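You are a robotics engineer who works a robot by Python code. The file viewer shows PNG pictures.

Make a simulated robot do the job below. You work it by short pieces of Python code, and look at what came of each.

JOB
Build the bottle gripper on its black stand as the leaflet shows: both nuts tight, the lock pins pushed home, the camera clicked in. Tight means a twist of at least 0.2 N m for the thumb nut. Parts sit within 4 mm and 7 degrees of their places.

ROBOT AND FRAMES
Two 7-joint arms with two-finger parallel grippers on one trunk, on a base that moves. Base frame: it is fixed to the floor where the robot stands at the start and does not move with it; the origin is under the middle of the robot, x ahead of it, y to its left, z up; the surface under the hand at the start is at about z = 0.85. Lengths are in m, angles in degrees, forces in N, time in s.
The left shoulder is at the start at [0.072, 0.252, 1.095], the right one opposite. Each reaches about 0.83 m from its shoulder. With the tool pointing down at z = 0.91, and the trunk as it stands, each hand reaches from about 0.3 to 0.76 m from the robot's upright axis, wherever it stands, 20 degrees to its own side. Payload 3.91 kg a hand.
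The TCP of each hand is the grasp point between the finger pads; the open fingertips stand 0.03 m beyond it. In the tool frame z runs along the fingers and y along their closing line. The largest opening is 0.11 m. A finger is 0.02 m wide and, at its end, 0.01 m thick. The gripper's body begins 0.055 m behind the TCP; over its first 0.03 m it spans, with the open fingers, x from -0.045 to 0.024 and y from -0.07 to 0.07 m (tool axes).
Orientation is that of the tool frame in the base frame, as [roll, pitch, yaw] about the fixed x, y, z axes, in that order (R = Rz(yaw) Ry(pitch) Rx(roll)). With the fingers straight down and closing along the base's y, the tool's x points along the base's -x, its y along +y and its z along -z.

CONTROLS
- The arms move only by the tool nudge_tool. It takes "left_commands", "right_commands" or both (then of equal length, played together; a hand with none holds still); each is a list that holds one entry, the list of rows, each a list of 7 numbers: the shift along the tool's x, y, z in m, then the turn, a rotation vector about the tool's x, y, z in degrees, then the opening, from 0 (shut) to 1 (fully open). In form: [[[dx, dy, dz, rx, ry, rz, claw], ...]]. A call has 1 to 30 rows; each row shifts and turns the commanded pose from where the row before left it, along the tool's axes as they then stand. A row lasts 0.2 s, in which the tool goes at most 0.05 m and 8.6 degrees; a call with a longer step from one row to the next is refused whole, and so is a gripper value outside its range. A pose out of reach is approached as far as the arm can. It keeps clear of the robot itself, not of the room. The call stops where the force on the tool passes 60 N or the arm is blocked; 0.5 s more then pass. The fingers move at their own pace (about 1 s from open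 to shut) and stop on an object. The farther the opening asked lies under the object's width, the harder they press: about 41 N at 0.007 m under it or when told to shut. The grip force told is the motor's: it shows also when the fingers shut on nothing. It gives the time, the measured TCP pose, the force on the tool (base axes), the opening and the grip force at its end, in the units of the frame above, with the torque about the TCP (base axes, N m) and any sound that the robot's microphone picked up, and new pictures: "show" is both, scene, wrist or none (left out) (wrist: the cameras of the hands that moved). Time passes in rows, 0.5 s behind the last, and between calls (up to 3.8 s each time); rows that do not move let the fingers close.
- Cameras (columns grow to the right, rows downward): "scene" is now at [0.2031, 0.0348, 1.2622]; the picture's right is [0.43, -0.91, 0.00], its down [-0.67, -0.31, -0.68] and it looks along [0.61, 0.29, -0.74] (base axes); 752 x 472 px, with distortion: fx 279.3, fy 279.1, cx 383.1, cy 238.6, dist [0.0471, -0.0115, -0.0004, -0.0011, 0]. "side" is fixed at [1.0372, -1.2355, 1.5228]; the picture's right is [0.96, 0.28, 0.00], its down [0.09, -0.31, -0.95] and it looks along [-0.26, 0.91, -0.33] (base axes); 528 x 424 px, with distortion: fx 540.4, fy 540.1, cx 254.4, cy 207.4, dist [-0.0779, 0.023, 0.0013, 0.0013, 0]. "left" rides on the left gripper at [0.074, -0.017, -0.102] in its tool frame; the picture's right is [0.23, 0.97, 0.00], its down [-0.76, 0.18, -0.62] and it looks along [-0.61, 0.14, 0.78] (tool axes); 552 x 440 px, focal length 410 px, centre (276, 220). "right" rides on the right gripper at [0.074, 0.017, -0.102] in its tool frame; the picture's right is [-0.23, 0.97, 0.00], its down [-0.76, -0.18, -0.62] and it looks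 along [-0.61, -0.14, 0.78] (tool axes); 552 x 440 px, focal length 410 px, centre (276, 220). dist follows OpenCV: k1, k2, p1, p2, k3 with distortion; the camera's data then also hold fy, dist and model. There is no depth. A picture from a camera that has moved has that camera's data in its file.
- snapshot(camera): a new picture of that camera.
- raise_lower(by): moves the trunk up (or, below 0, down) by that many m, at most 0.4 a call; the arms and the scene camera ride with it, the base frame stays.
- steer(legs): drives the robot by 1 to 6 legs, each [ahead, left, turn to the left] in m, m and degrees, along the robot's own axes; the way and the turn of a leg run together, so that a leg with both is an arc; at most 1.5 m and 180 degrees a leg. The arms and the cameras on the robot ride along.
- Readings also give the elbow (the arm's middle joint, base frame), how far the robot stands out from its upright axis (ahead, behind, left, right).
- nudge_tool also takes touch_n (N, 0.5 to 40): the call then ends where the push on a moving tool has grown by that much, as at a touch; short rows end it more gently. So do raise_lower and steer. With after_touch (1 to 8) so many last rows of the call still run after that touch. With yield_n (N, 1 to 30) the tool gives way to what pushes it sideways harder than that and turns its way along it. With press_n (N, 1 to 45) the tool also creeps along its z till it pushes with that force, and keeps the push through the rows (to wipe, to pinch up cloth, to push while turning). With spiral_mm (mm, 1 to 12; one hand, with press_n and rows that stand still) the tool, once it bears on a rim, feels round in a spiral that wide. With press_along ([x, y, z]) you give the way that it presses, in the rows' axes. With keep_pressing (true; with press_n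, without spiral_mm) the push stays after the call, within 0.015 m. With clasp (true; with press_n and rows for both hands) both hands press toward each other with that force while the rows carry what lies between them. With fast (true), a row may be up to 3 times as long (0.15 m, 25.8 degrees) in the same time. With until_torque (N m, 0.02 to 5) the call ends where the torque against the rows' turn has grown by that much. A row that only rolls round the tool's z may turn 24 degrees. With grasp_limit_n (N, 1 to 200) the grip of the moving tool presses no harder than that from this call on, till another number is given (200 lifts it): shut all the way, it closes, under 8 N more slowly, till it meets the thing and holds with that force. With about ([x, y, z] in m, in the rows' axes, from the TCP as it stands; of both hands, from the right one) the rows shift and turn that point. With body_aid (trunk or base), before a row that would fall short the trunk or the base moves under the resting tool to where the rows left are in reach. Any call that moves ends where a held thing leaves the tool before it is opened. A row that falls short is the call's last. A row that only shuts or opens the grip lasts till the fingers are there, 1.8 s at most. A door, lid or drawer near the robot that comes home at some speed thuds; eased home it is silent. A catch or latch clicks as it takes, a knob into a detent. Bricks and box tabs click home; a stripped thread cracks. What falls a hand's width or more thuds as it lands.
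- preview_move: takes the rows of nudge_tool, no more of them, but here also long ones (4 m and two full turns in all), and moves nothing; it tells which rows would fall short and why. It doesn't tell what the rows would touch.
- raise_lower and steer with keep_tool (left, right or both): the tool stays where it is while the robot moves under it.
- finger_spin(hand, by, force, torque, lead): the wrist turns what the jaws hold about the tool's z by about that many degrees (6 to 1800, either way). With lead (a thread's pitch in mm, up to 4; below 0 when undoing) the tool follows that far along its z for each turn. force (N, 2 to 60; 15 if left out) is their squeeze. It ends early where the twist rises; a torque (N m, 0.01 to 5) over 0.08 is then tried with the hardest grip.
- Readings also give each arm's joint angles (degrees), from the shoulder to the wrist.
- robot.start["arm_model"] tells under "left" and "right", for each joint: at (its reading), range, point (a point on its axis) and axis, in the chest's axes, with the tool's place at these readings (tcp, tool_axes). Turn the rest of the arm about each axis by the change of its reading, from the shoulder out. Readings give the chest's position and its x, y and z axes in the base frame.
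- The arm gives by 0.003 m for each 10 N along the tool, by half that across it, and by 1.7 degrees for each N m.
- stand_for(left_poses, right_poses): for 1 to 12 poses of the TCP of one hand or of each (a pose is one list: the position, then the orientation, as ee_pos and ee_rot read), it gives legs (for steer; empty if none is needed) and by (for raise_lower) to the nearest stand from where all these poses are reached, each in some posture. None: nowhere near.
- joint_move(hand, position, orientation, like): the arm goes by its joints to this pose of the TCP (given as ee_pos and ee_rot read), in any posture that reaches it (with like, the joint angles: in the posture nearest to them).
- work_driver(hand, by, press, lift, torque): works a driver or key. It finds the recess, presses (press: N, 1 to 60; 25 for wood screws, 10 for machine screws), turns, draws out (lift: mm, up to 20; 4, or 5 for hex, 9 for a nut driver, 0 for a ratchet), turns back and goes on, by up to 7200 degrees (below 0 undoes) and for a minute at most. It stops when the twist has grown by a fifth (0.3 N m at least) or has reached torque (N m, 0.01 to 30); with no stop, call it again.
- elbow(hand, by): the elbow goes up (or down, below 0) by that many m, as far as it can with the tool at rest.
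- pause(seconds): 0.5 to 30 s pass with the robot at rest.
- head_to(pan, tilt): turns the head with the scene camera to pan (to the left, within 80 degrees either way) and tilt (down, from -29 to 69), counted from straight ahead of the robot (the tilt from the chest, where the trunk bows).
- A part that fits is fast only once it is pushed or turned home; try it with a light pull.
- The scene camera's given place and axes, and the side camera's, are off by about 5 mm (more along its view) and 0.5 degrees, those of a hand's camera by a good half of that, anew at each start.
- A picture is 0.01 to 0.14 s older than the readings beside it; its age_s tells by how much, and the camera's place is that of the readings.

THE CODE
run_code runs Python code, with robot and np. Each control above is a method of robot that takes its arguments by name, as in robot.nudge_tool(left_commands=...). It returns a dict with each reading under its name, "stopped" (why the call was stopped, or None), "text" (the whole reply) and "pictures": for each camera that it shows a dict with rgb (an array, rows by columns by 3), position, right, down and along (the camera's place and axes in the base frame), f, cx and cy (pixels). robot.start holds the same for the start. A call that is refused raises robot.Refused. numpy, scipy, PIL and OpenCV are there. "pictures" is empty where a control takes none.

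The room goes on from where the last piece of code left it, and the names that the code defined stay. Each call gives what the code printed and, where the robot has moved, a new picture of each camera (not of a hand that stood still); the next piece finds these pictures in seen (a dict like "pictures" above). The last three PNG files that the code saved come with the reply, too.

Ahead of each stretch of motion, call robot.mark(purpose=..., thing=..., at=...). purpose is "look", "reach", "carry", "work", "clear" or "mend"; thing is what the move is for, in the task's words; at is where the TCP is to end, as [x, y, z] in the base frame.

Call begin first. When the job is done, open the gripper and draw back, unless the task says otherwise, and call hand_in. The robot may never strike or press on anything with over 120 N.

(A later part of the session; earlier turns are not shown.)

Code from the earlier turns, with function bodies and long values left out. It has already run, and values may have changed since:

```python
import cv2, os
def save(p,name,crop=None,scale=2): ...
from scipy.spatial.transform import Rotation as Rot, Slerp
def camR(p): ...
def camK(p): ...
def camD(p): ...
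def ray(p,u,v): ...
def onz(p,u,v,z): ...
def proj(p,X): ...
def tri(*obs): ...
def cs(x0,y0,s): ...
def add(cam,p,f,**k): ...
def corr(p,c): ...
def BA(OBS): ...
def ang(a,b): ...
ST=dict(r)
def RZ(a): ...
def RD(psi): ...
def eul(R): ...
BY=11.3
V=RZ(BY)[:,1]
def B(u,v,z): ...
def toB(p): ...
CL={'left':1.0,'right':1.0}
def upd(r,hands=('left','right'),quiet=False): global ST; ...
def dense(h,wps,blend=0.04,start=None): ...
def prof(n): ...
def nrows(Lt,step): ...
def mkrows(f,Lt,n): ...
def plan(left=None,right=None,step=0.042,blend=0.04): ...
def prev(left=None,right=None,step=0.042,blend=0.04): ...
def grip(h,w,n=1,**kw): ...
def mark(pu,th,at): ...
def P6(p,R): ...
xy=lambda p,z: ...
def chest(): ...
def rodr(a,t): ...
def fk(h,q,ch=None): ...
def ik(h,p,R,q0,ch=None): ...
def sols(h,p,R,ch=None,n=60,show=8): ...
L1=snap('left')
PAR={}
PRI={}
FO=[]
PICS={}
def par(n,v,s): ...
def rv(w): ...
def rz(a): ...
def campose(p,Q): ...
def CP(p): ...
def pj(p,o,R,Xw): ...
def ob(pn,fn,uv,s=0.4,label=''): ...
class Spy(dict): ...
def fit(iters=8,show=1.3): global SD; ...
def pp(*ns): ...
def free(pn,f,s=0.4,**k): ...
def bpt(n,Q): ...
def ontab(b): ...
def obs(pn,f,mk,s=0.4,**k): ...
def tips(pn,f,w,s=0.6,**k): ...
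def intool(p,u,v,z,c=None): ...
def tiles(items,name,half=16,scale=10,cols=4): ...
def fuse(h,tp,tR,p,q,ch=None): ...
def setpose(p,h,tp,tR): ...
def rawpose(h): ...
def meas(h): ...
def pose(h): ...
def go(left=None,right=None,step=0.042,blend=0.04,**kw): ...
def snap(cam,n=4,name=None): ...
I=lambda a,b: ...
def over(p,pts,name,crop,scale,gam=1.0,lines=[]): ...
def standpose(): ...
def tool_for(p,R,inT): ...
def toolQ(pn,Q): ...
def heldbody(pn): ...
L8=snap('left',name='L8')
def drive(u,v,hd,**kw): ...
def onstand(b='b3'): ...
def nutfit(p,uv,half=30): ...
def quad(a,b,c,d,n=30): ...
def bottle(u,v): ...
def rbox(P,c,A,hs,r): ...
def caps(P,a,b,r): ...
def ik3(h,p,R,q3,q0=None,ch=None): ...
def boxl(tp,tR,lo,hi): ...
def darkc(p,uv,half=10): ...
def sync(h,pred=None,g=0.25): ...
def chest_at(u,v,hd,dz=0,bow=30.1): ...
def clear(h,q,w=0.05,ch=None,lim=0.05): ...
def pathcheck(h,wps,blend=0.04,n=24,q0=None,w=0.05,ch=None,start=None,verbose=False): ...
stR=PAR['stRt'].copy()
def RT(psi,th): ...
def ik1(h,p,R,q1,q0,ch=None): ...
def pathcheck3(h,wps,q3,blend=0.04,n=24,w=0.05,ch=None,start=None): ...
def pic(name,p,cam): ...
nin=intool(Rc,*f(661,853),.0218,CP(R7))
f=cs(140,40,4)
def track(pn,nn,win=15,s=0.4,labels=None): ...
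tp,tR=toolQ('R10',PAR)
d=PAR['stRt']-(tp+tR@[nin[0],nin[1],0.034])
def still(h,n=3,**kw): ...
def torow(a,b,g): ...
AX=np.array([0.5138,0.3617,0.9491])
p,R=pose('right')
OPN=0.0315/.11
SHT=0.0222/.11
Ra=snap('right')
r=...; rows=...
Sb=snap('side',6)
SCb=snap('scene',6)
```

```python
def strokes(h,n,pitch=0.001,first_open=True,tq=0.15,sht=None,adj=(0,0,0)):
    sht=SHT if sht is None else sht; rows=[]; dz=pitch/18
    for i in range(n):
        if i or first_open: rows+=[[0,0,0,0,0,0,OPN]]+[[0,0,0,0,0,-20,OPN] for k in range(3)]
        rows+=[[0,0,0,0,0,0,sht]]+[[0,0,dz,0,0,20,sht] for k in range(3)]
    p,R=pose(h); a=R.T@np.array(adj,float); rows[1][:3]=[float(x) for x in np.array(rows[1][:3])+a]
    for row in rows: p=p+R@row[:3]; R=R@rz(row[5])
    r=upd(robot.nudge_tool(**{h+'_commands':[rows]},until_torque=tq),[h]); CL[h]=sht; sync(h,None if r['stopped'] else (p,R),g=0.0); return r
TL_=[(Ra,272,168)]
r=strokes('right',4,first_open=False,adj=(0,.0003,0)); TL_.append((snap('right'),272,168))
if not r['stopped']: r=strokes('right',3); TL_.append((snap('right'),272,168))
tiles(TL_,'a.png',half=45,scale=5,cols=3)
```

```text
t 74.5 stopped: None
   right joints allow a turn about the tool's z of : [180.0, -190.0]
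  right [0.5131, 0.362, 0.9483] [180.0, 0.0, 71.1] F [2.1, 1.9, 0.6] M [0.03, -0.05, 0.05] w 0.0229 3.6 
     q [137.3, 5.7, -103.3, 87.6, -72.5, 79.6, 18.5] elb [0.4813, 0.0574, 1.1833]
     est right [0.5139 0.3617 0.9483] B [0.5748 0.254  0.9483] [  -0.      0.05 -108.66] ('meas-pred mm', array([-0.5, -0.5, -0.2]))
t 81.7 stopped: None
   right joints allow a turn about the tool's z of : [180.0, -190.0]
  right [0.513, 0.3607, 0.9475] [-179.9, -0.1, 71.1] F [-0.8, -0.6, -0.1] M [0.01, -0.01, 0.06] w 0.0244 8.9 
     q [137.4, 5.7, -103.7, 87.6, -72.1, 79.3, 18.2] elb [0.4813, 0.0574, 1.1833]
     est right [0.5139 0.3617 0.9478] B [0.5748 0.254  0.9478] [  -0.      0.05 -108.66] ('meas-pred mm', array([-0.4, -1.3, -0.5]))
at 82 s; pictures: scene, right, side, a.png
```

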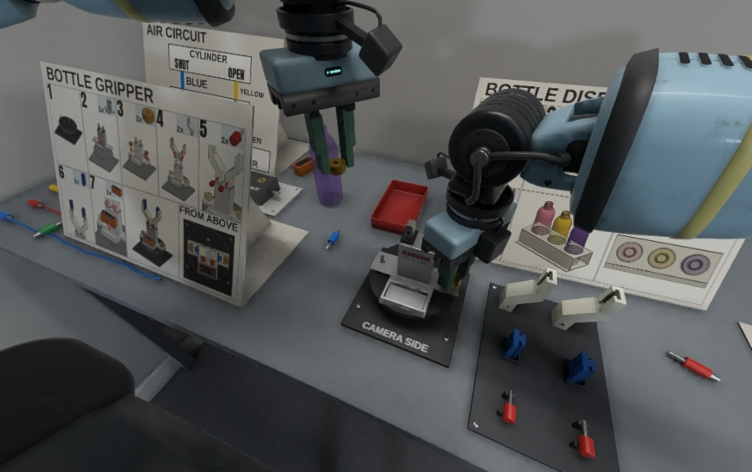

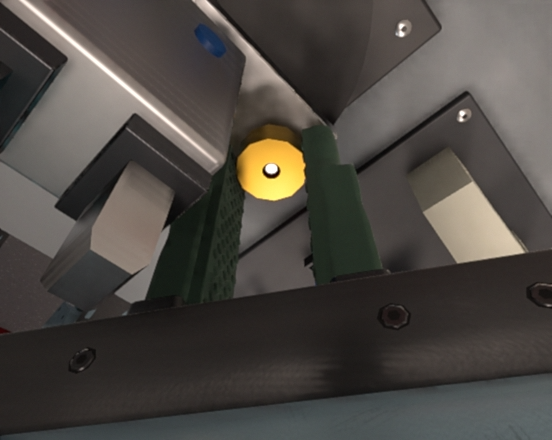

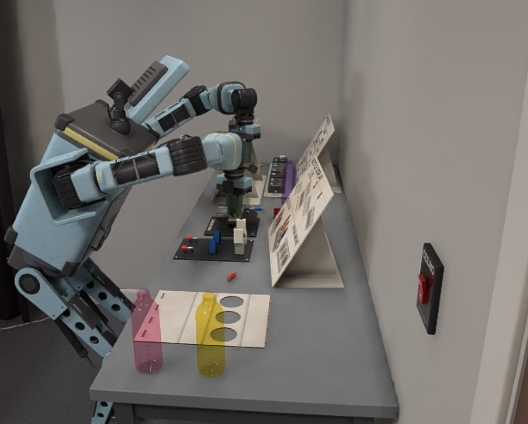

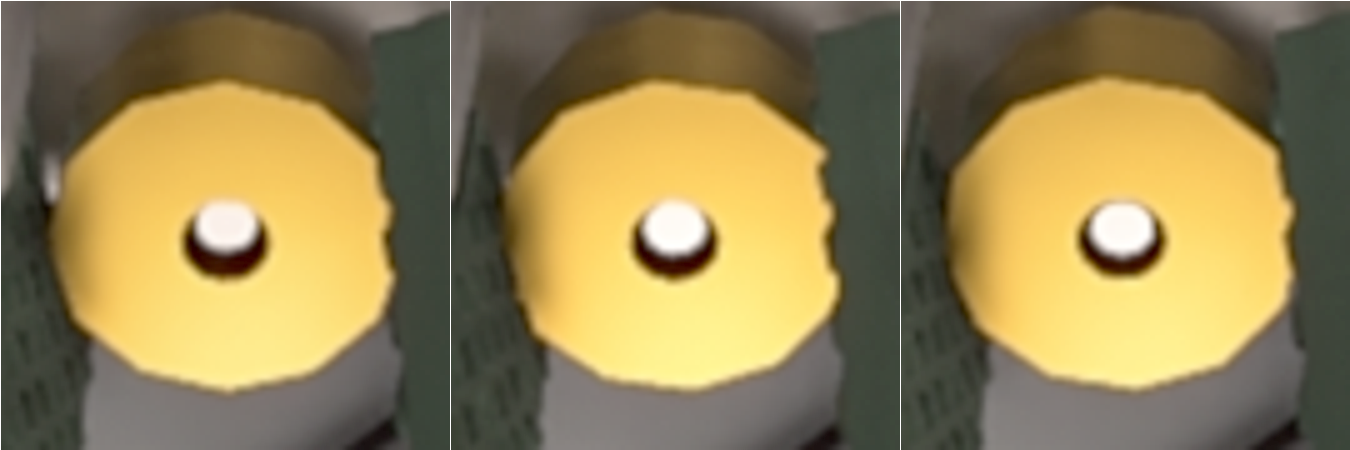

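```python
SHT=0.0205/.11; OPN=0.031/.11
for i in range(5):
    r=strokes('right',3,pitch=0.001 if pose('right')[0][2]>0.9430 else 0,tq=0.15); TL_.append((snap('right'),272,168))
    if r['stopped']: break
tiles(TL_,'a.png',half=45,scale=4,cols=4)
```

```text
t 89.4 stopped: None
   right joints allow a turn about the tool's z of : [180.0, -190.0]
  right [0.5133, 0.3613, 0.9464] [-180.0, 0.4, 71.3] F [0.3, -0.4, 0.6] M [0.07, 0.03, 0.0] w 0.0227 13.5 
     q [136.0, 5.6, -102.5, 87.2, -73.3, 80.6, 18.3] elb [0.4858, 0.0577, 1.1794]
     est right [0.5139 0.3617 0.9473] B [0.5748 0.254  0.9473] [  -0.      0.05 -108.66] ('meas-pred mm', array([-0.5, -0.5, -1.6]))
t 96.6 stopped: None
   right joints allow a turn about the tool's z of : [170.0, -190.0]
  right [0.5138, 0.361, 0.9444] [179.8, -0.1, 71.7] F [3.6, 2.0, -0.3] M [0.01, -0.03, 0.04] w 0.0238 19.9 
     q [136.0, 5.8, -102.4, 87.6, -73.9, 80.2, 18.3] elb [0.4834, 0.0603, 1.1789]
     est right [0.5139 0.3617 0.9466] B [0.5748 0.254  0.9466] [   0.02    0.06 -108.64] ('meas-pred mm', array([-0.2,  0.2, -1.8]))
t 104.4 stopped: None
   right joints allow a turn about the tool's z of : [170.0, -190.0]
  right [0.5133, 0.3614, 0.9434] [-179.9, 0.0, 70.9] F [2.8, 2.1, 0.0] M [0.0, -0.03, 0.02] w 0.0229 12.4 
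     q [136.4, 5.8, -102.9, 87.6, -73.2, 79.9, 18.7] elb [0.4851, 0.0586, 1.1805]
     est right [0.5139 0.3617 0.9459] B [0.5748 0.254  0.9459] [   0.01    0.05 -108.68] ('meas-pred mm', array([-0.1, -0.2, -2.1]))
t 111.7 stopped: None
   right joints allow a turn about the tool's z of : [170.0, -190.0]
  right [0.5134, 0.3605, 0.9434] [179.9, 0.1, 71.1] F [0.0, -0.3, 0.4] M [0.04, 0.0, 0.02] w 0.024 20.7 
     q [136.2, 5.7, -102.7, 87.6, -73.6, 80.2, 18.8] elb [0.4815, 0.0569, 1.1774]
     est right [0.5138 0.3616 0.9452] B [0.5747 0.254  0.9452] [   0.02    0.03 -108.71] ('meas-pred mm', array([-0.6, -0.6, -2.3]))
t 118.9 stopped: None
   right joints allow a turn about the tool's z of : [170.0, -190.0]
  right [0.5137, 0.3612, 0.9414] [179.9, 0.0, 71.2] F [-0.8, 0.6, -0.1] M [-0.04, -0.03, 0.01] w 0.0228 12.9 
     q [135.4, 5.7, -102.2, 87.4, -74.3, 80.5, 18.7] elb [0.4857, 0.0594, 1.1752]
     est right [0.5138 0.3616 0.9444] B [0.5747 0.2539 0.9444] [   0.03    0.02 -108.72] ('meas-pred mm', array([-0.1, -0.5, -2.8]))
at 119 s; pictures: scene, right, side, a.png
```

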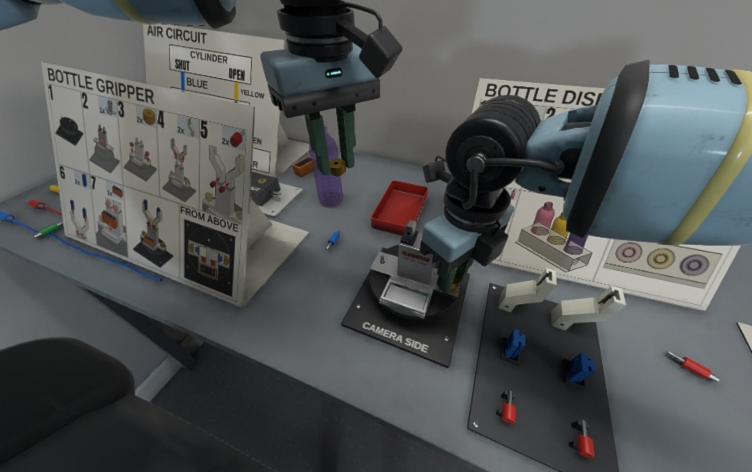

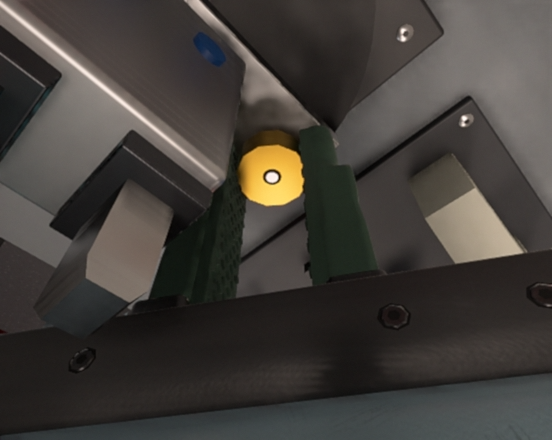

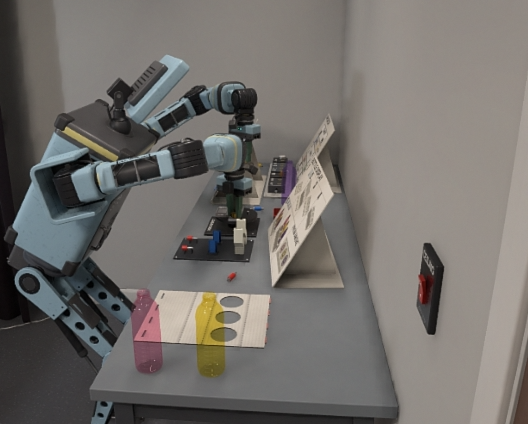

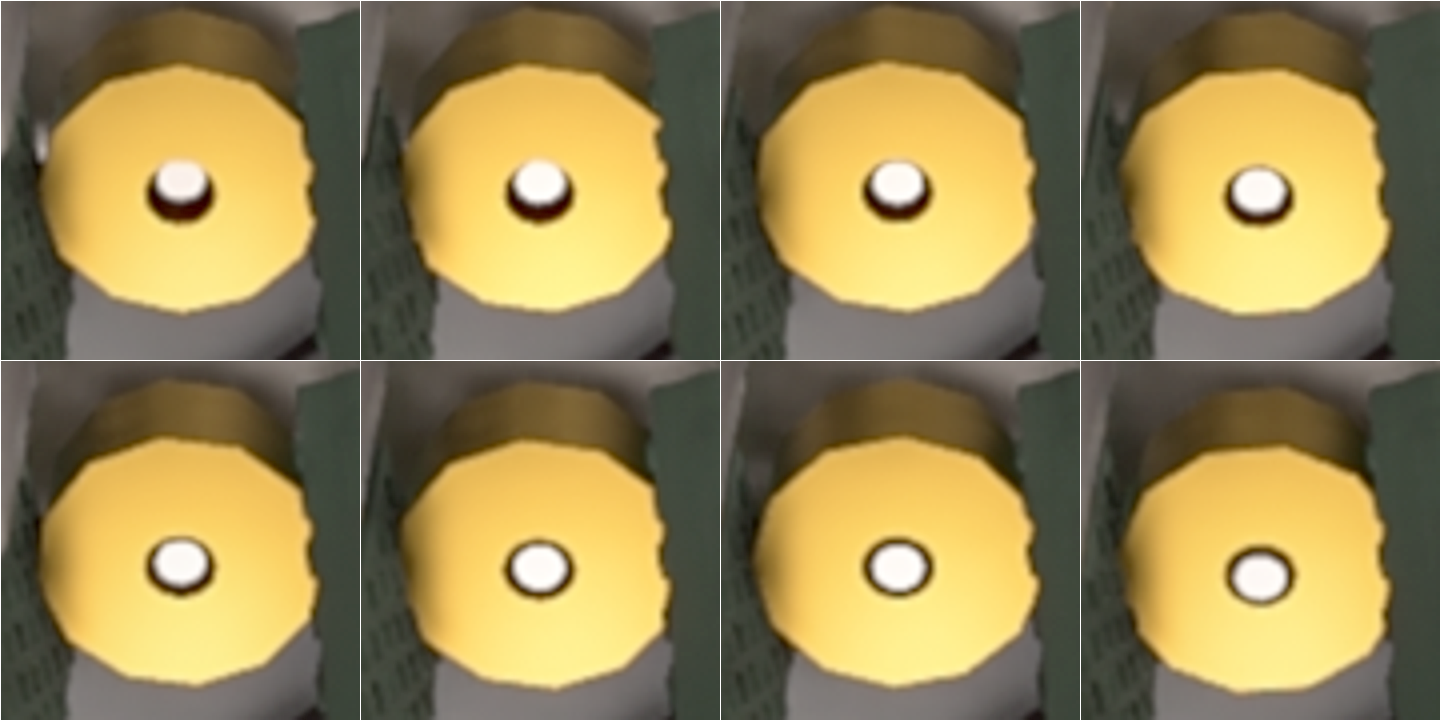

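```python
for i in range(8):
    sync('right'); z=pose('right')[0][2]
    r=strokes('right',3,pitch=0.0005,tq=0.15,adj=(0,0,np.clip(0.9432-z,-.001,.002))); TL_.append((snap('right'),272,168))
    if r['stopped']: break
print(r['text'].split('head pan')[1])
tiles(TL_[7:],'a.png',half=45,scale=4,cols=4)
```

```text
est right [0.5137 0.3612 0.9419] B [0.5745 0.2535 0.9419] [   0.13   -0.06 -108.8 ] 
t 126.7 stopped: None
   right joints allow a turn about the tool's z of : [170.0, -190.0]
  right [0.5134, 0.3608, 0.9442] [-179.8, 0.1, 71.2] F [0.2, 0.7, 0.4] M [-0.03, 0.02, 0.01] w 0.0233 15.7 
     q [135.1, 6.0, -101.4, 87.4, -74.5, 81.2, 18.7] elb [0.4857, 0.0592, 1.1742]
     est right [0.5137 0.3612 0.943 ] B [0.5745 0.2535 0.943 ] [   0.13   -0.06 -108.8 ] ('meas-pred mm', array([ 0.2, -0.3,  0.6]))
     est right [0.5139 0.3609 0.9435] B [0.5746 0.2532 0.9435] [  -0.16   -0.1  -108.83] 
t 132.1 stopped: stopped in row 17 (right hand): the torque grew by the amount asked; the commanded pose is now the measured one
   right joints allow a turn about the tool's z of : [190.0, -170.0]
   stopped in row 17 (right hand) : the torque grew by the amount asked; the commanded pose is now the measured one
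  right [0.5128, 0.3611, 0.9428] [180.0, 0.1, 91.3] F [-0.5, -0.1, 0.2] M [0.0, 0.0, 0.0] w 0.0312 0.1 
     q [134.1, 6.0, -100.5, 87.4, -75.6, 82.0, -1.1] elb [0.4827, 0.06, 1.1705]
     est right [0.5132 0.3609 0.9429] B [0.574  0.2533 0.9429] [ -0.01  -0.11 -88.69] 
, tilt: [22.0, 45.1]
stopped in row 17 (right hand): the torque grew by the amount asked; the commanded pose is now the measured one
at 132 s; pictures: scene, right, side, a.png
```

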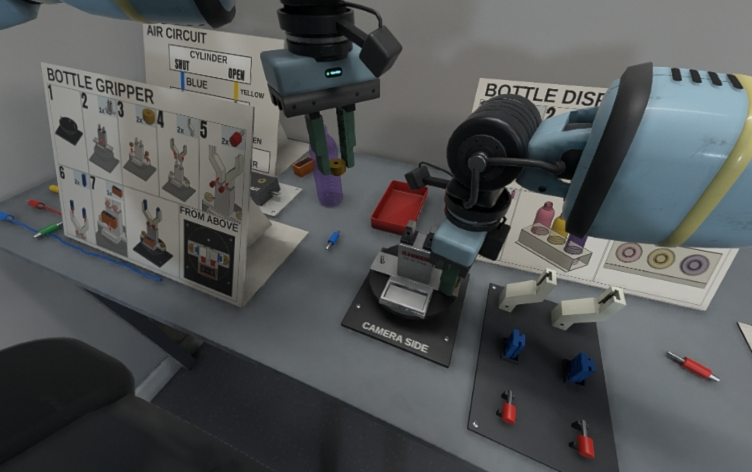

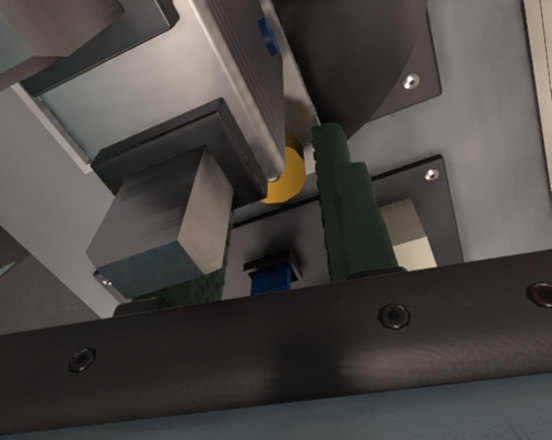

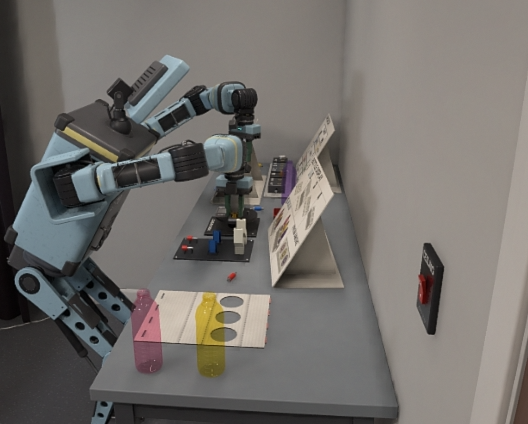

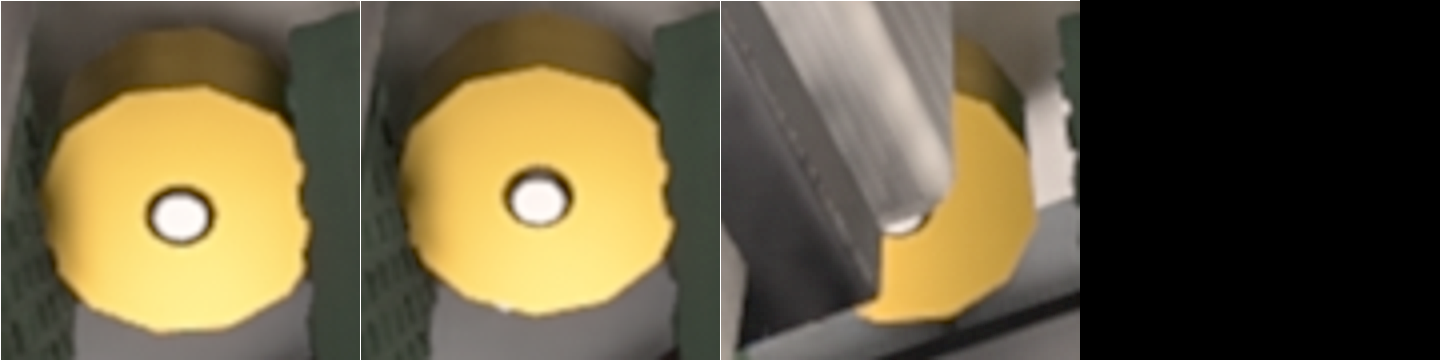

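```python
rows=[[0,0,0,0,0,0,0.0]]+[[0,0,0,0,0,3,0.0]]*6+[[0,0,0,0,0,0,0.0]]*3
r=upd(robot.nudge_tool(right_commands=[rows],until_torque=0.3),['right']); CL['right']=0; sync('right')
Rc_=snap('right'); Sb=snap('side',8); SCb=snap('scene',8)
save(Rc_,'a.png',(200,80,380,240),6); save(SCb,'b.png',(400,230,500,330),10); save(Sb,'c.png',(205,180,265,235),16)
```

```text
t 133.5 stopped: stopped in row 4 (right hand): the torque grew by the amount asked; the commanded pose is now the measured one
   right joints allow a turn about the tool's z of : [190.0, -170.0]
   stopped in row 4 (right hand) : the torque grew by the amount asked; the commanded pose is now the measured one
  right [0.5126, 0.3612, 0.9429] [180.0, 0.1, 88.8] F [0.2, -0.2, -0.5] M [0.0, 0.07, -0.15] w 0.022 40.3 
     q [134.1, 6.0, -100.5, 87.4, -75.6, 81.9, 1.5] elb [0.4827, 0.06, 1.1705]
     est right [0.5133 0.3613 0.943 ] B [0.5742 0.2537 0.943 ] [ -0.01  -0.07 -91.28]
at 133 s; pictures: scene, right, side, a.png, b.png, c.png
```

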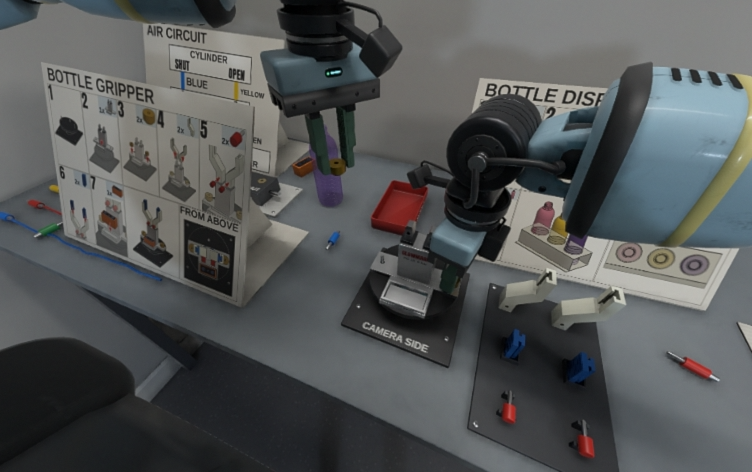

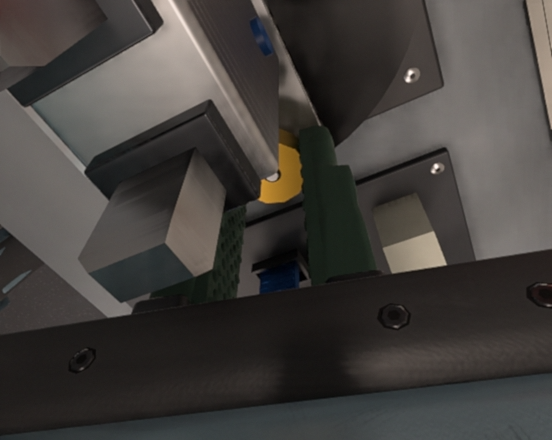

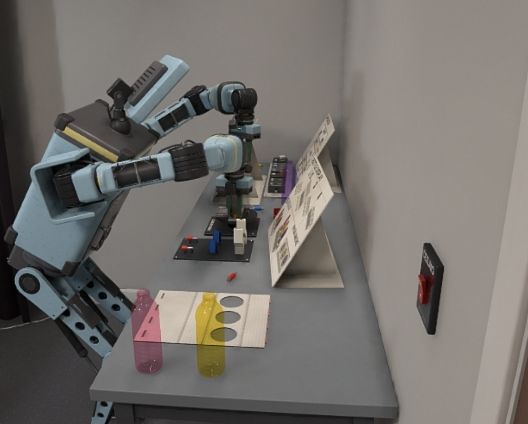

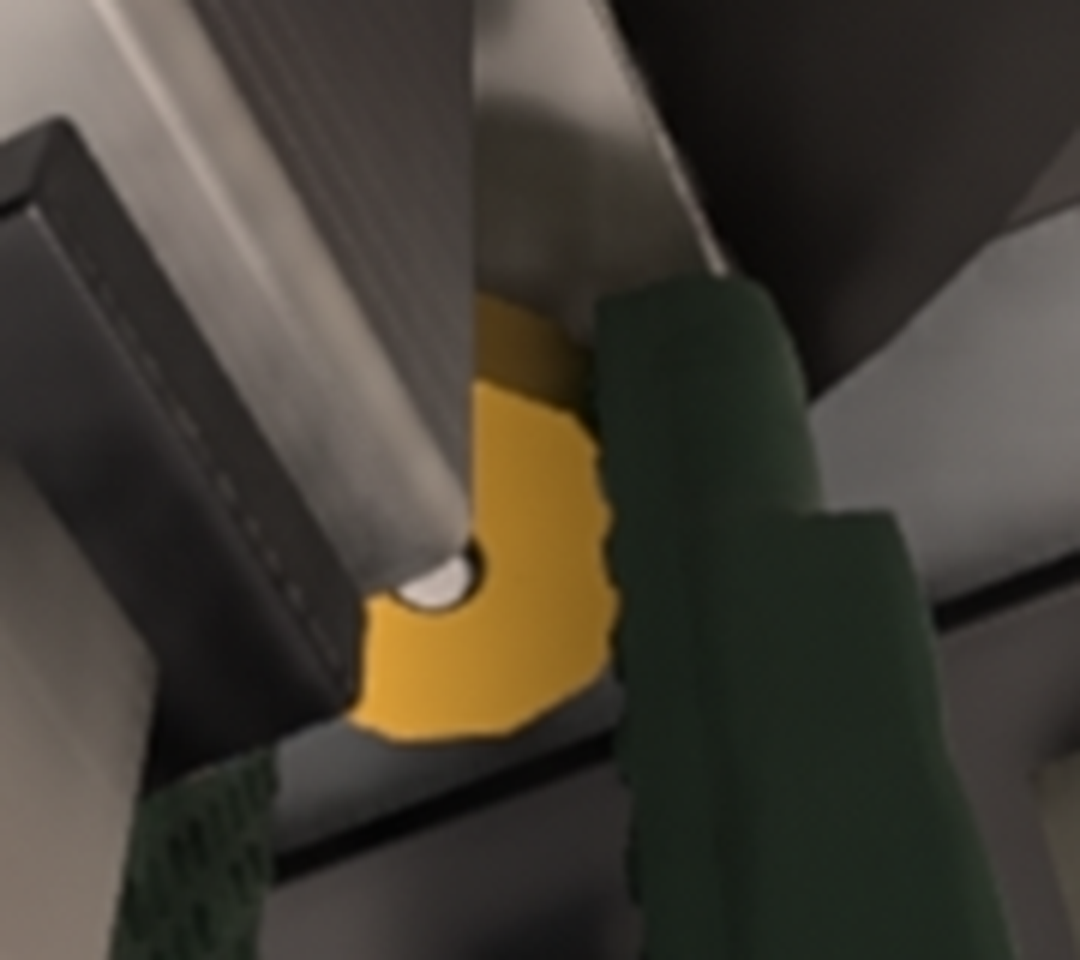

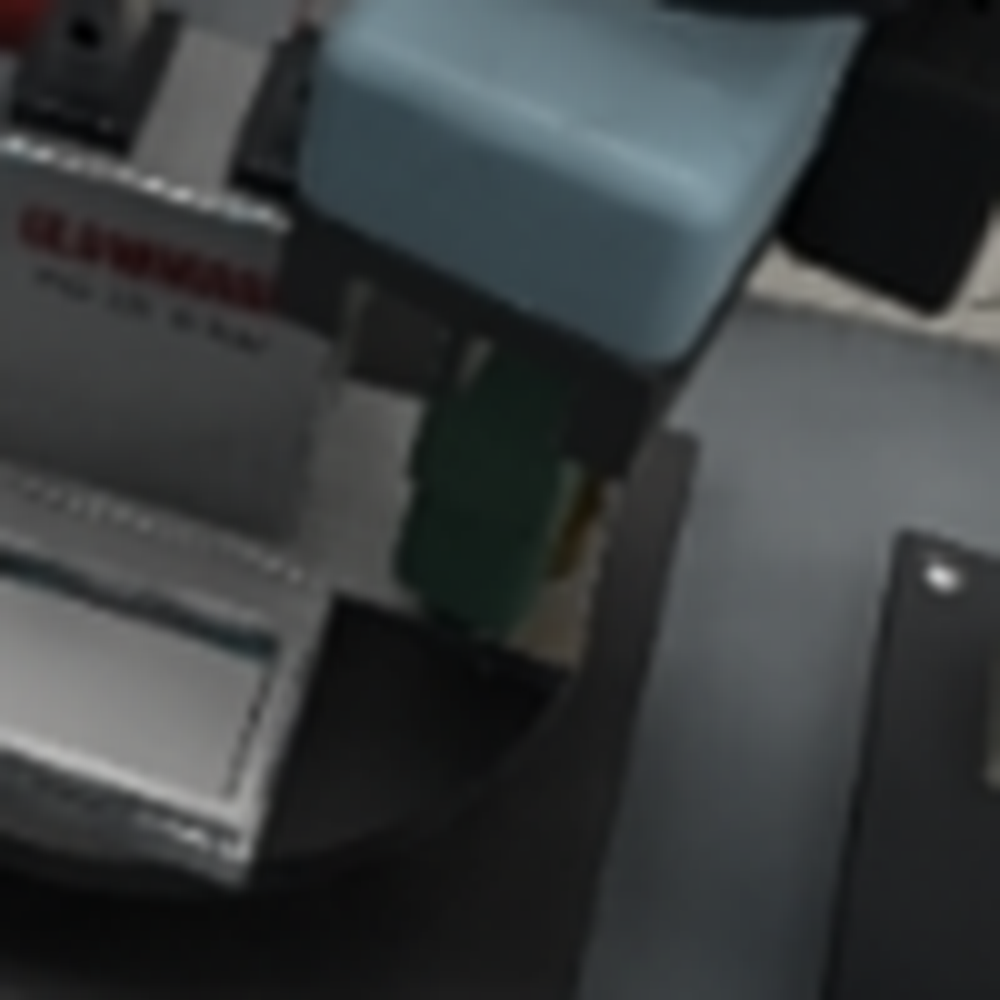

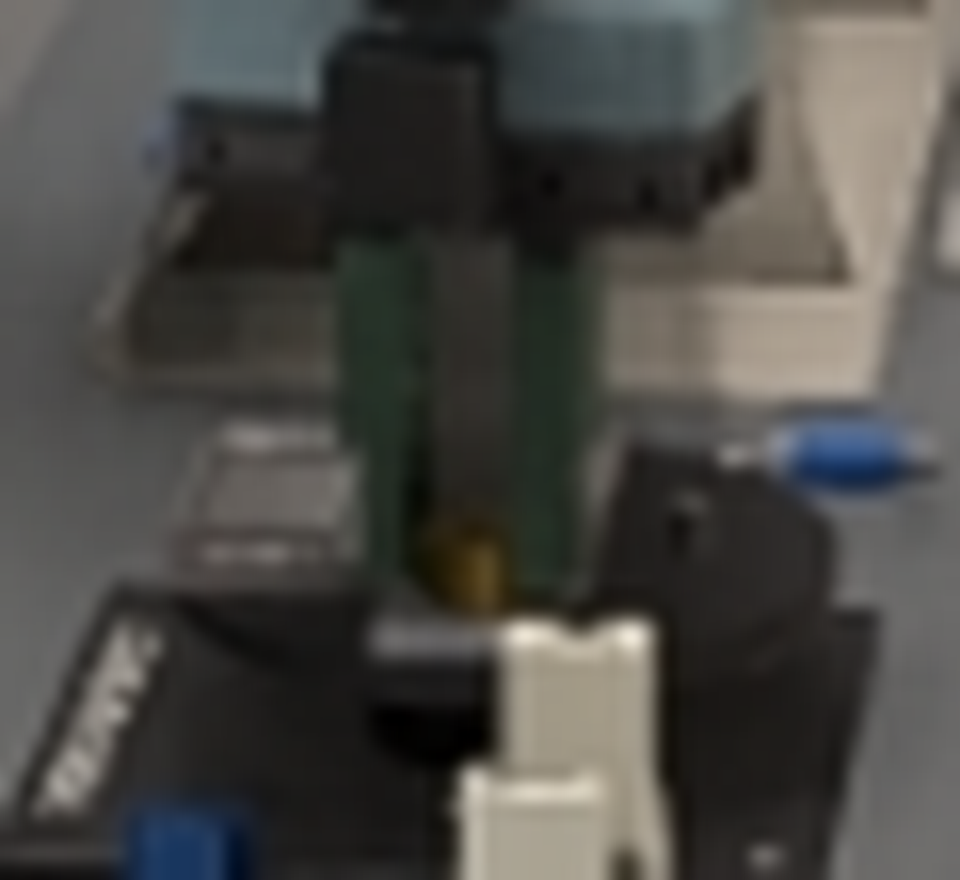

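```python
def tighten(h,target=0.36,first=4.0,maxdeg=16):
    tot=0; a=first
    while tot+a<=maxdeg:
        rows=[[0,0,0,0,0,a/2,0.0]]*2+[[0,0,0,0,0,0,0.0]]
        r=upd(robot.nudge_tool(**{h+'_commands':[rows]}),[h]); tot+=a; m=r[h+'_moment'][2]
        if abs(m)>=target or r['stopped']: break
        a=float(np.clip((target+.06-m)/0.06,1.5,4))
    sync(h); return m
print(tighten('right'))
```

```text
t 134.1 stopped: None
   right joints allow a turn about the tool's z of : [190.0, -170.0]
  right [0.5126, 0.3612, 0.9429] [179.9, 0.1, 85.9] F [0.8, 0.2, 0.1] M [0.03, -0.03, 0.37] w 0.022 41.0 
     q [134.2, 6.0, -100.6, 87.4, -75.5, 81.8, 4.3] elb [0.4827, 0.06, 1.1705]
     est right [0.5134 0.3613 0.9434] B [0.5742 0.2537 0.9434] [  0.04  -0.08 -94.1 ] 
0.37
at 134 s; pictures: scene, side
```

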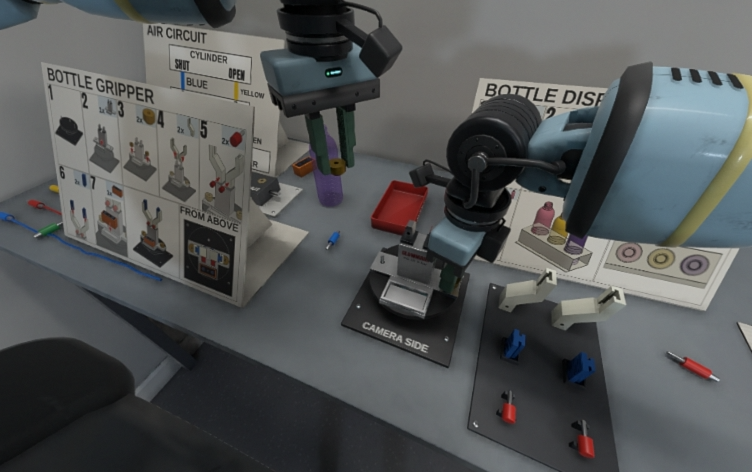

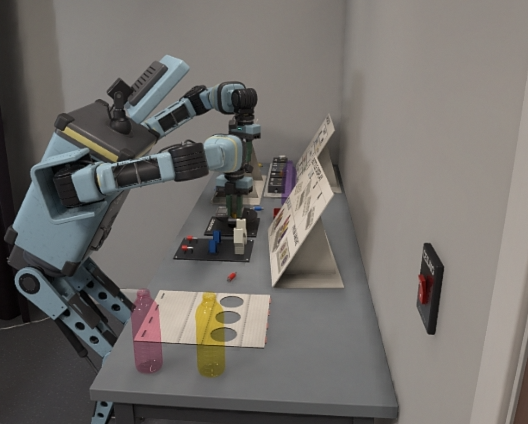

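```python
PRI['BM'][0][3]=0.008; PRI['BM'][1][3]=0.0005
FO[:]=[o for o in FO if o[4]!='nuth']
ob(None,lambda Q:[Q['nLt'][2]-Q['nRt'][2],(Q['nLt'][2]-Q['tab'][0]-.0145)/7],[0],0.0001,'nuth')
fit(4); pp('tab','b3','BM','stLt'); TAB=float(PAR['tab'][0]); stL=PAR['stLt'].copy()
mark('clear','thumb nut',B(.55,-.10,1.05))
grip('right',0.032)
p,R=pose('right')
wr=[(p+[0,0,.06]-0.002*V,RD(BY-100)),(B(.56,.12,1.05),RD(BY-60)),(B(.55,-.10,1.05),RD(BY-10),0.04)]
pl_,Rl=pose('left')
wl=[(B(.58,.385,1.05),RD(BY+55)),(xy(stL,1.0),RD(BY+55))]
pathcheck3('left',wl+[(xy(stL,.943),RD(BY+120))],-90); rr=prev(left=wl+[(xy(stL,.943),RD(BY+120))]); 
go(right=wr,step=0.04,blend=0.03)
rr=prev(left=wl+[(xy(stL,.943),RD(BY+120))])
```

```text
rms 0.85 bad: [('S0', 'tR', [-0.1, -1.6]), ('L5', 'jRFR', [-1.0, -1.0]), ('SC4', 'fFR', [-0.9, -0.4]), ('L9', 'stLt', [-1.0, -0.8]), ('R10', 'tRBL', [0.7, -1.1])]
  tab [0.8505] +- [0.0009]
  b3 [ 0.5031  0.4162  0.9006 11.6898] +- [0.0002 0.0002 0.0009 0.0978]
  BM [0.056  0.0196 0.0698 0.0078 0.008  0.016  0.095  0.106  0.0065 0.0036 0.0127 0.0093 0.0838] +- [0.0001 0.0001 0.0001 0.0005 0.0001 0.     0.0005 0.0005 0.     0.     0.     0.     0.0005]
  stLt [0.4915 0.4714 0.9239] +- [0.0003 0.0003 0.0008]
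t 134.7 stopped: None
   left_mean force : [0.34, -0.37, -0.65]
   right_mean force : [0.17, 0.17, 0.07]
   right joints allow a turn about the tool's z of : [190.0, -170.0]
  right [0.5126, 0.3612, 0.9428] [-180.0, 0.1, 85.1] F [0.3, 0.1, 0.1] M [0.04, 0.02, 0.04] w 0.0324 0.1 
     q [134.2, 6.0, -100.7, 87.4, -75.5, 81.8, 5.0] elb [0.4853, 0.0541, 1.1709]
no ik [0.5744 0.366  0.9561]
no ik [0.5744 0.366  0.9528]
no ik [0.5744 0.366  0.9495]
no ik [0.5744 0.366  0.9463]
no ik [0.5744 0.366  0.943 ]
clearance -90 {'grip_leaf': ('bulge', 0.028, [0.574, 0.366, 0.959]), 'asm': ('body', 0.009, [0.574, 0.366, 0.959])} end q [128.  37. -90. 107.  97. -93. 172.]
preview 15 left hand would fall short: row 4, 5, 6, 7, 8, 9, 10, 11, 12, 13, 14 (row 4: the arm would meet the other arm; short by 0.031 m and 0.0 degrees; another posture of the arm reaches the last pose; with body_aid the robot looks for a place from which the rows are in reach)
t 138.5 stopped: None
   right joints allow a turn about the tool's z of : [290.0, -50.0]
  right [0.5525, 0.0092, 1.0502] [179.9, -0.1, -179.5] F [-0.3, -0.5, 0.2] M [0.04, 0.01, -0.01] w 0.0388 0.0 
     q [137.5, 61.5, -85.5, 110.6, -74.8, 105.2, -117.9] elb [0.391, -0.24, 1.151]
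     est right [0.5525 0.0089 1.0504] B [ 0.5436 -0.0995  1.0504] [0.1  0.04 0.51] ('meas-pred mm', array([-6.4, -0.8,  0.4]))
preview 15 every row is in reach
at 138 s; pictures: scene, right, side
```

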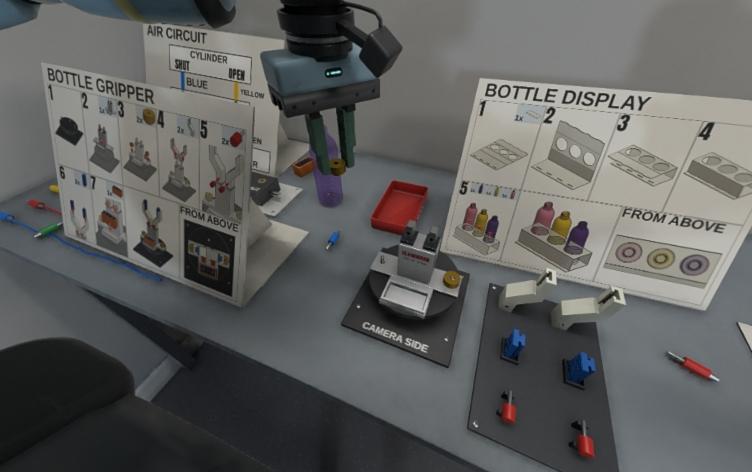

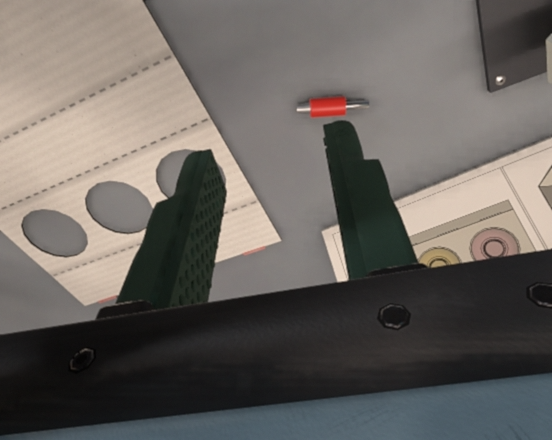

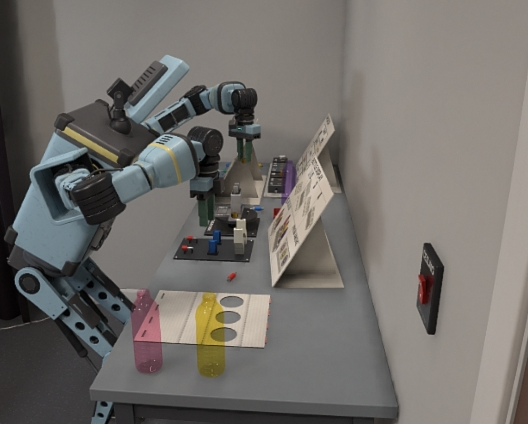

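```python
print(meas('right')[0],toB(meas('right')[0]))
for q1 in(128,140,150,160,168):
    q=ik1('left',xy(stL,.945),RD(BY+60),q1,ST['left_joint angles']); print(q.round(0),toB(fk('left',q)[2][3]),clear('left',q))
for a in(100,105,110,115,120):
    print(a,end=' '); prev(left=wl+[(xy(stL,.96),RD(BY+a)),(xy(stL,.943),RD(BY+a)),(xy(stL,.943),RD(BY+60))],step=0.03)
```

```text
[0.5525 0.0089 1.0504] [ 0.5436 -0.0995  1.0504]
[128.  37. -93. 108.  97. -90. 131.] [0.4443 0.6458 1.1319] [('grip_leaf', 'bulge', 0.025), ('asm', 'body', -0.005)]
[ 140.   35. -108.  108.  104.  -80.  129.] [0.4372 0.638  1.1838] [('grip_leaf', 'bulge', 0.034), ('asm', 'body', -0.005)]
[ 150.   31. -121.  108.  111.  -70.  126.] [0.4285 0.621  1.2293] [('grip_leaf', 'bulge', 0.049), ('asm', 'body', -0.005)]
[ 160.   24. -135.  108.  122.  -59.  120.] [0.4155 0.5884 1.2781] [('asm', 'body', -0.005)]
Traceback (most recent call last):
  File "code51", line 4, in <module>
    q=ik1('left',xy(stL,.945),RD(BY+60),q1,ST['left_joint angles']); print(q.round(0),toB(fk('left',q)[2][3]),clear('left',q))
                                                                           ^^^^^^^
AttributeError: 'NoneType' object has no attribute 'round'
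at 138 s; pictures: none, as the robot has not moved
```

```python
for a in(102,110):
    print(a,end=' '); prev(left=wl+[(xy(stL,.96),RD(BY+a)),(xy(stL,.943),RD(BY+a)),(xy(stL,.943),RD(BY+60))],step=0.03)
mark('carry','second thumb nut',xy(stL,.949))
go(left=wl,step=0.025)
L15=snap('left',name='L15'); over(L15,[PAR['stLt'],PAR['sFL']]+[onstand()(n)(PAR) for n in('hL','fFL','oL','jLFR','jLFL','jLBR','tLFL','tLFR','tLBR','tLBL')],'a.png',(130,0,410,220),5,0.7);
print(toB(meas('right')[0]))
```

```text
102 preview 25 every row is in reach
110 preview 28 every row is in reach
t 140.4 stopped: None
   left joints allow a turn about the tool's z of : [290.0, -60.0]
  left [0.4915, 0.4708, 1.0009] [180.0, -0.1, -113.8] F [-0.1, -0.2, -0.3] M [0.0, 0.03, 0.02] w 0.0239 23.7 
     q [146.6, 34.6, -106.6, 105.4, 110.6, -83.5, 121.7] elb [0.2956, 0.7064, 1.2155]
     est left [0.4916 0.4713 1.0002] B [0.5744 0.3658 1.0002] [-0.    0.03 66.3 ] ('meas-pred mm', array([ 0.3, -0.4,  1. ]))
[ 0.544  -0.0989  1.0505]
at 140 s; pictures: scene, left, side, a.png
```

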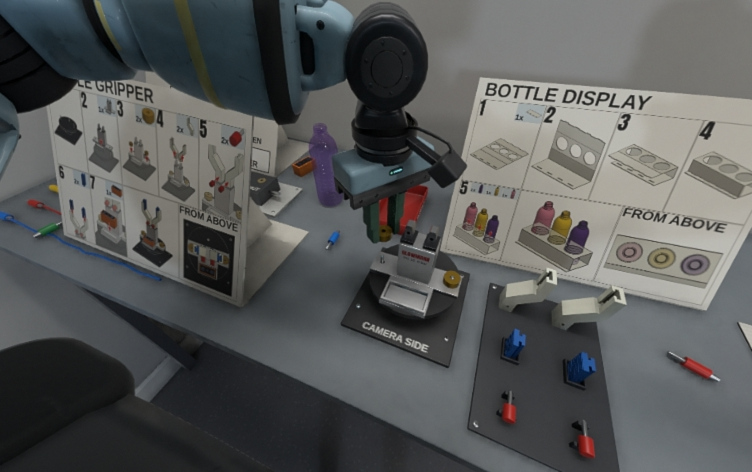

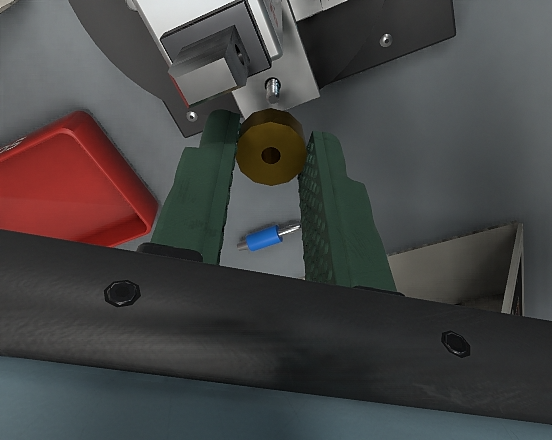

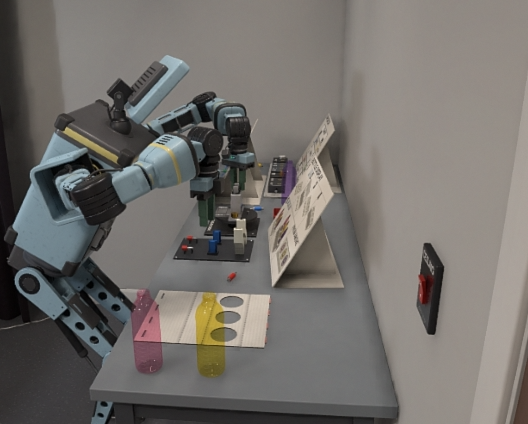

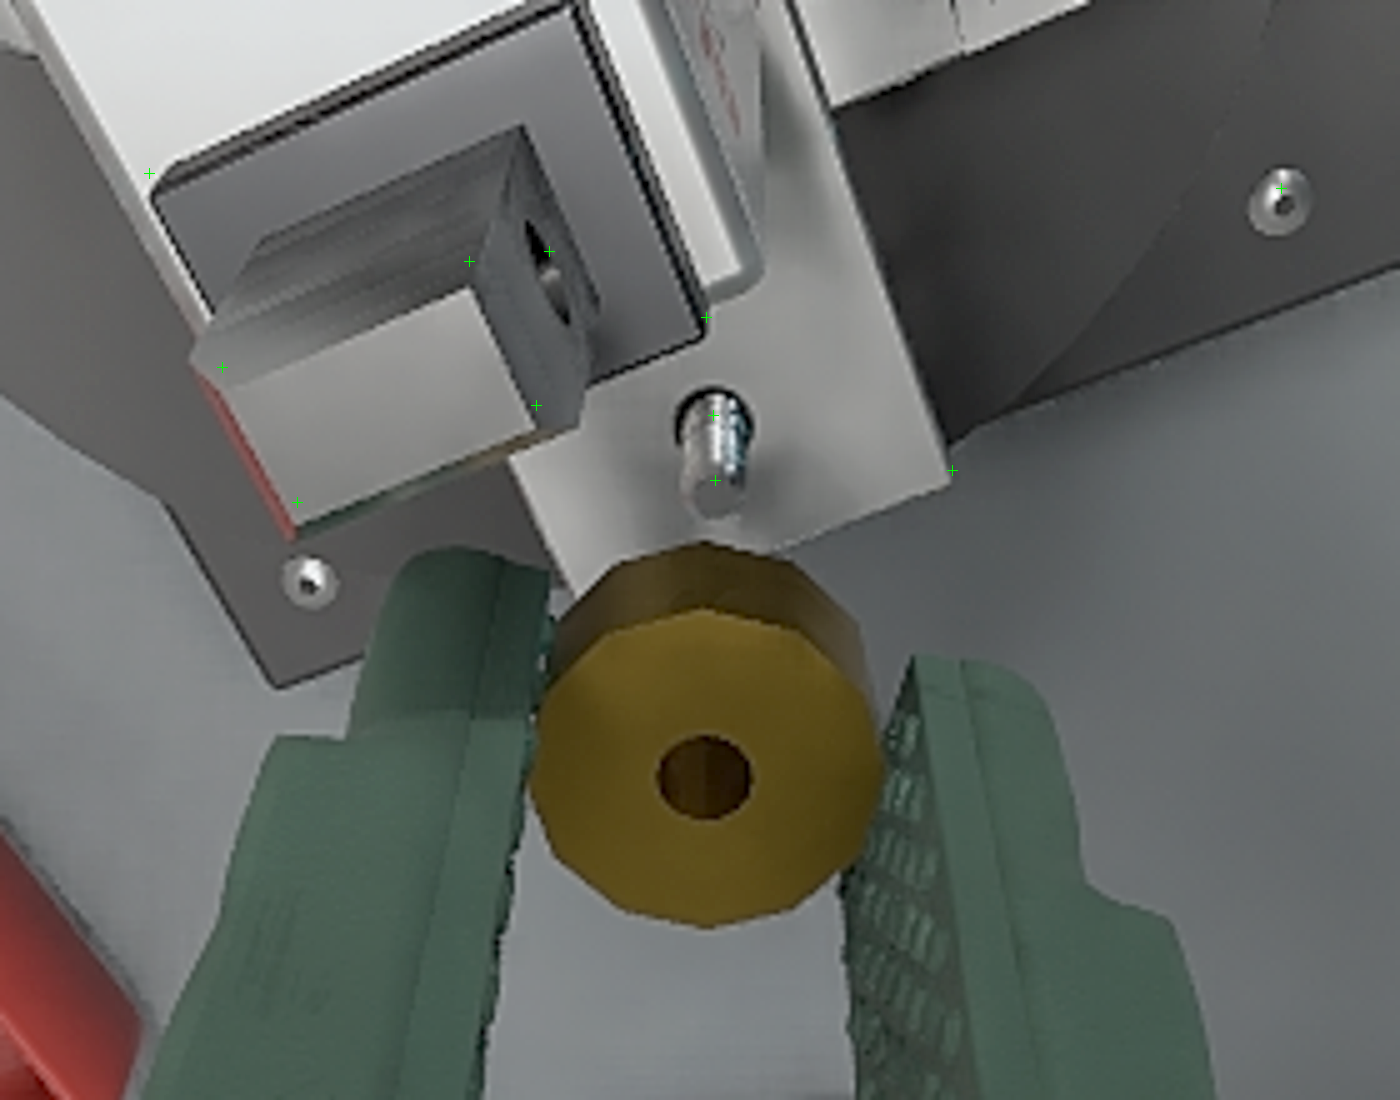

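```python
par('b4',PAR['b3'].copy(),np.array([.001,.001,.002,1.])); ob(None,lambda Q:Q['b4'][2]-Q['b3'][2],[0],0.0001,'b4z')
f=cs(130,0,5)
obs('L15',f,onstand('b4'),.5,fFL=(950,483),hL=(715,427),oL=(547,273),jLFR=(575,6),jLFL=(705,336),jLBR=(151,200),tLFR=(471,289),tLFL=(535,429),tLBR=(225,388),tLBL=(296,526))
free('L15',f,.3,stLt=(715,494),sFL=(1281,203),sBL=(309,583))
fit(5); pp('Cleft','NL15','b3','b4','stLt')
def hold(pn,uv,z):
    q=dict(PICS[pn]); q['tool']=toolQ(pn,PAR); return intool(q,*uv,z,CP(PICS[pn]))
ninL=hold('L15',f(705,777),.022); print(ninL)
tp,tR=toolQ('L15',PAR); R102=RD(BY+102); d=PAR['stLt']-(tp+R102@[ninL[0],ninL[1],0]); print(d)
p,R=pose('left')
go(left=[(xy(p+d,0.9635),R102)],step=0.03)
L16=snap('left',name='L16'); over(L16,[PAR['sBL']]+[onstand('b4')(n)(PAR) for n in('fFL','fBL','jLFR','jLFL','jLBR','jLBL','tLFL','tLFR','tLBR','tLBL')],'a.png',(60,0,460,280),3.5,0.7);
```

```text
rms 0.84 bad: [('S0', 'tR', [-0.1, -1.6]), ('L5', 'jRFR', [-1.0, -1.0]), ('SC4', 'fFR', [-0.9, -0.4]), ('L9', 'stLt', [-1.0, -0.9]), ('R10', 'tRBL', [0.7, -1.2])]
  Cleft [ 0.0012  0.0041  0.0022 -0.001   0.0037 -0.0053] +- [0.0001 0.0005 0.0006 0.001  0.0008 0.0009]
  NL15 [-0.0002 -0.0009 -0.0002 -0.0008 -0.0003  0.0002] +- [0.0003 0.0003 0.0003 0.0011 0.0011 0.0013]
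  b3 [ 0.503   0.4163  0.9006 11.6824] +- [0.0002 0.0002 0.0008 0.0972]
  b4 [ 0.5031  0.4163  0.9006 11.6857] +- [0.0003 0.0003 0.0008 0.1969]
  stLt [0.4915 0.4715 0.9239] +- [0.0003 0.0002 0.0008]
[ 0.0004 -0.      0.022 ]
[-0.0003  0.0018 -0.0768]
t 143.2 stopped: None
   left joints allow a turn about the tool's z of : [340.0, -20.0]
  left [0.4906, 0.474, 0.9635] [179.8, 0.0, -66.9] F [0.6, 0.2, -1.5] M [-0.01, 0.01, 0.01] w 0.0239 23.0 
     q [147.4, 33.8, -113.8, 107.3, 109.7, -76.5, 168.4] elb [0.2957, 0.7067, 1.2169]
     est left [0.491  0.4732 0.9636] B [0.5742 0.3678 0.9636] [  0.06   0.   113.26] ('meas-pred mm', array([-1. ,  0.2,  0.5]))
at 143 s; pictures: scene, left, side, a.png
```

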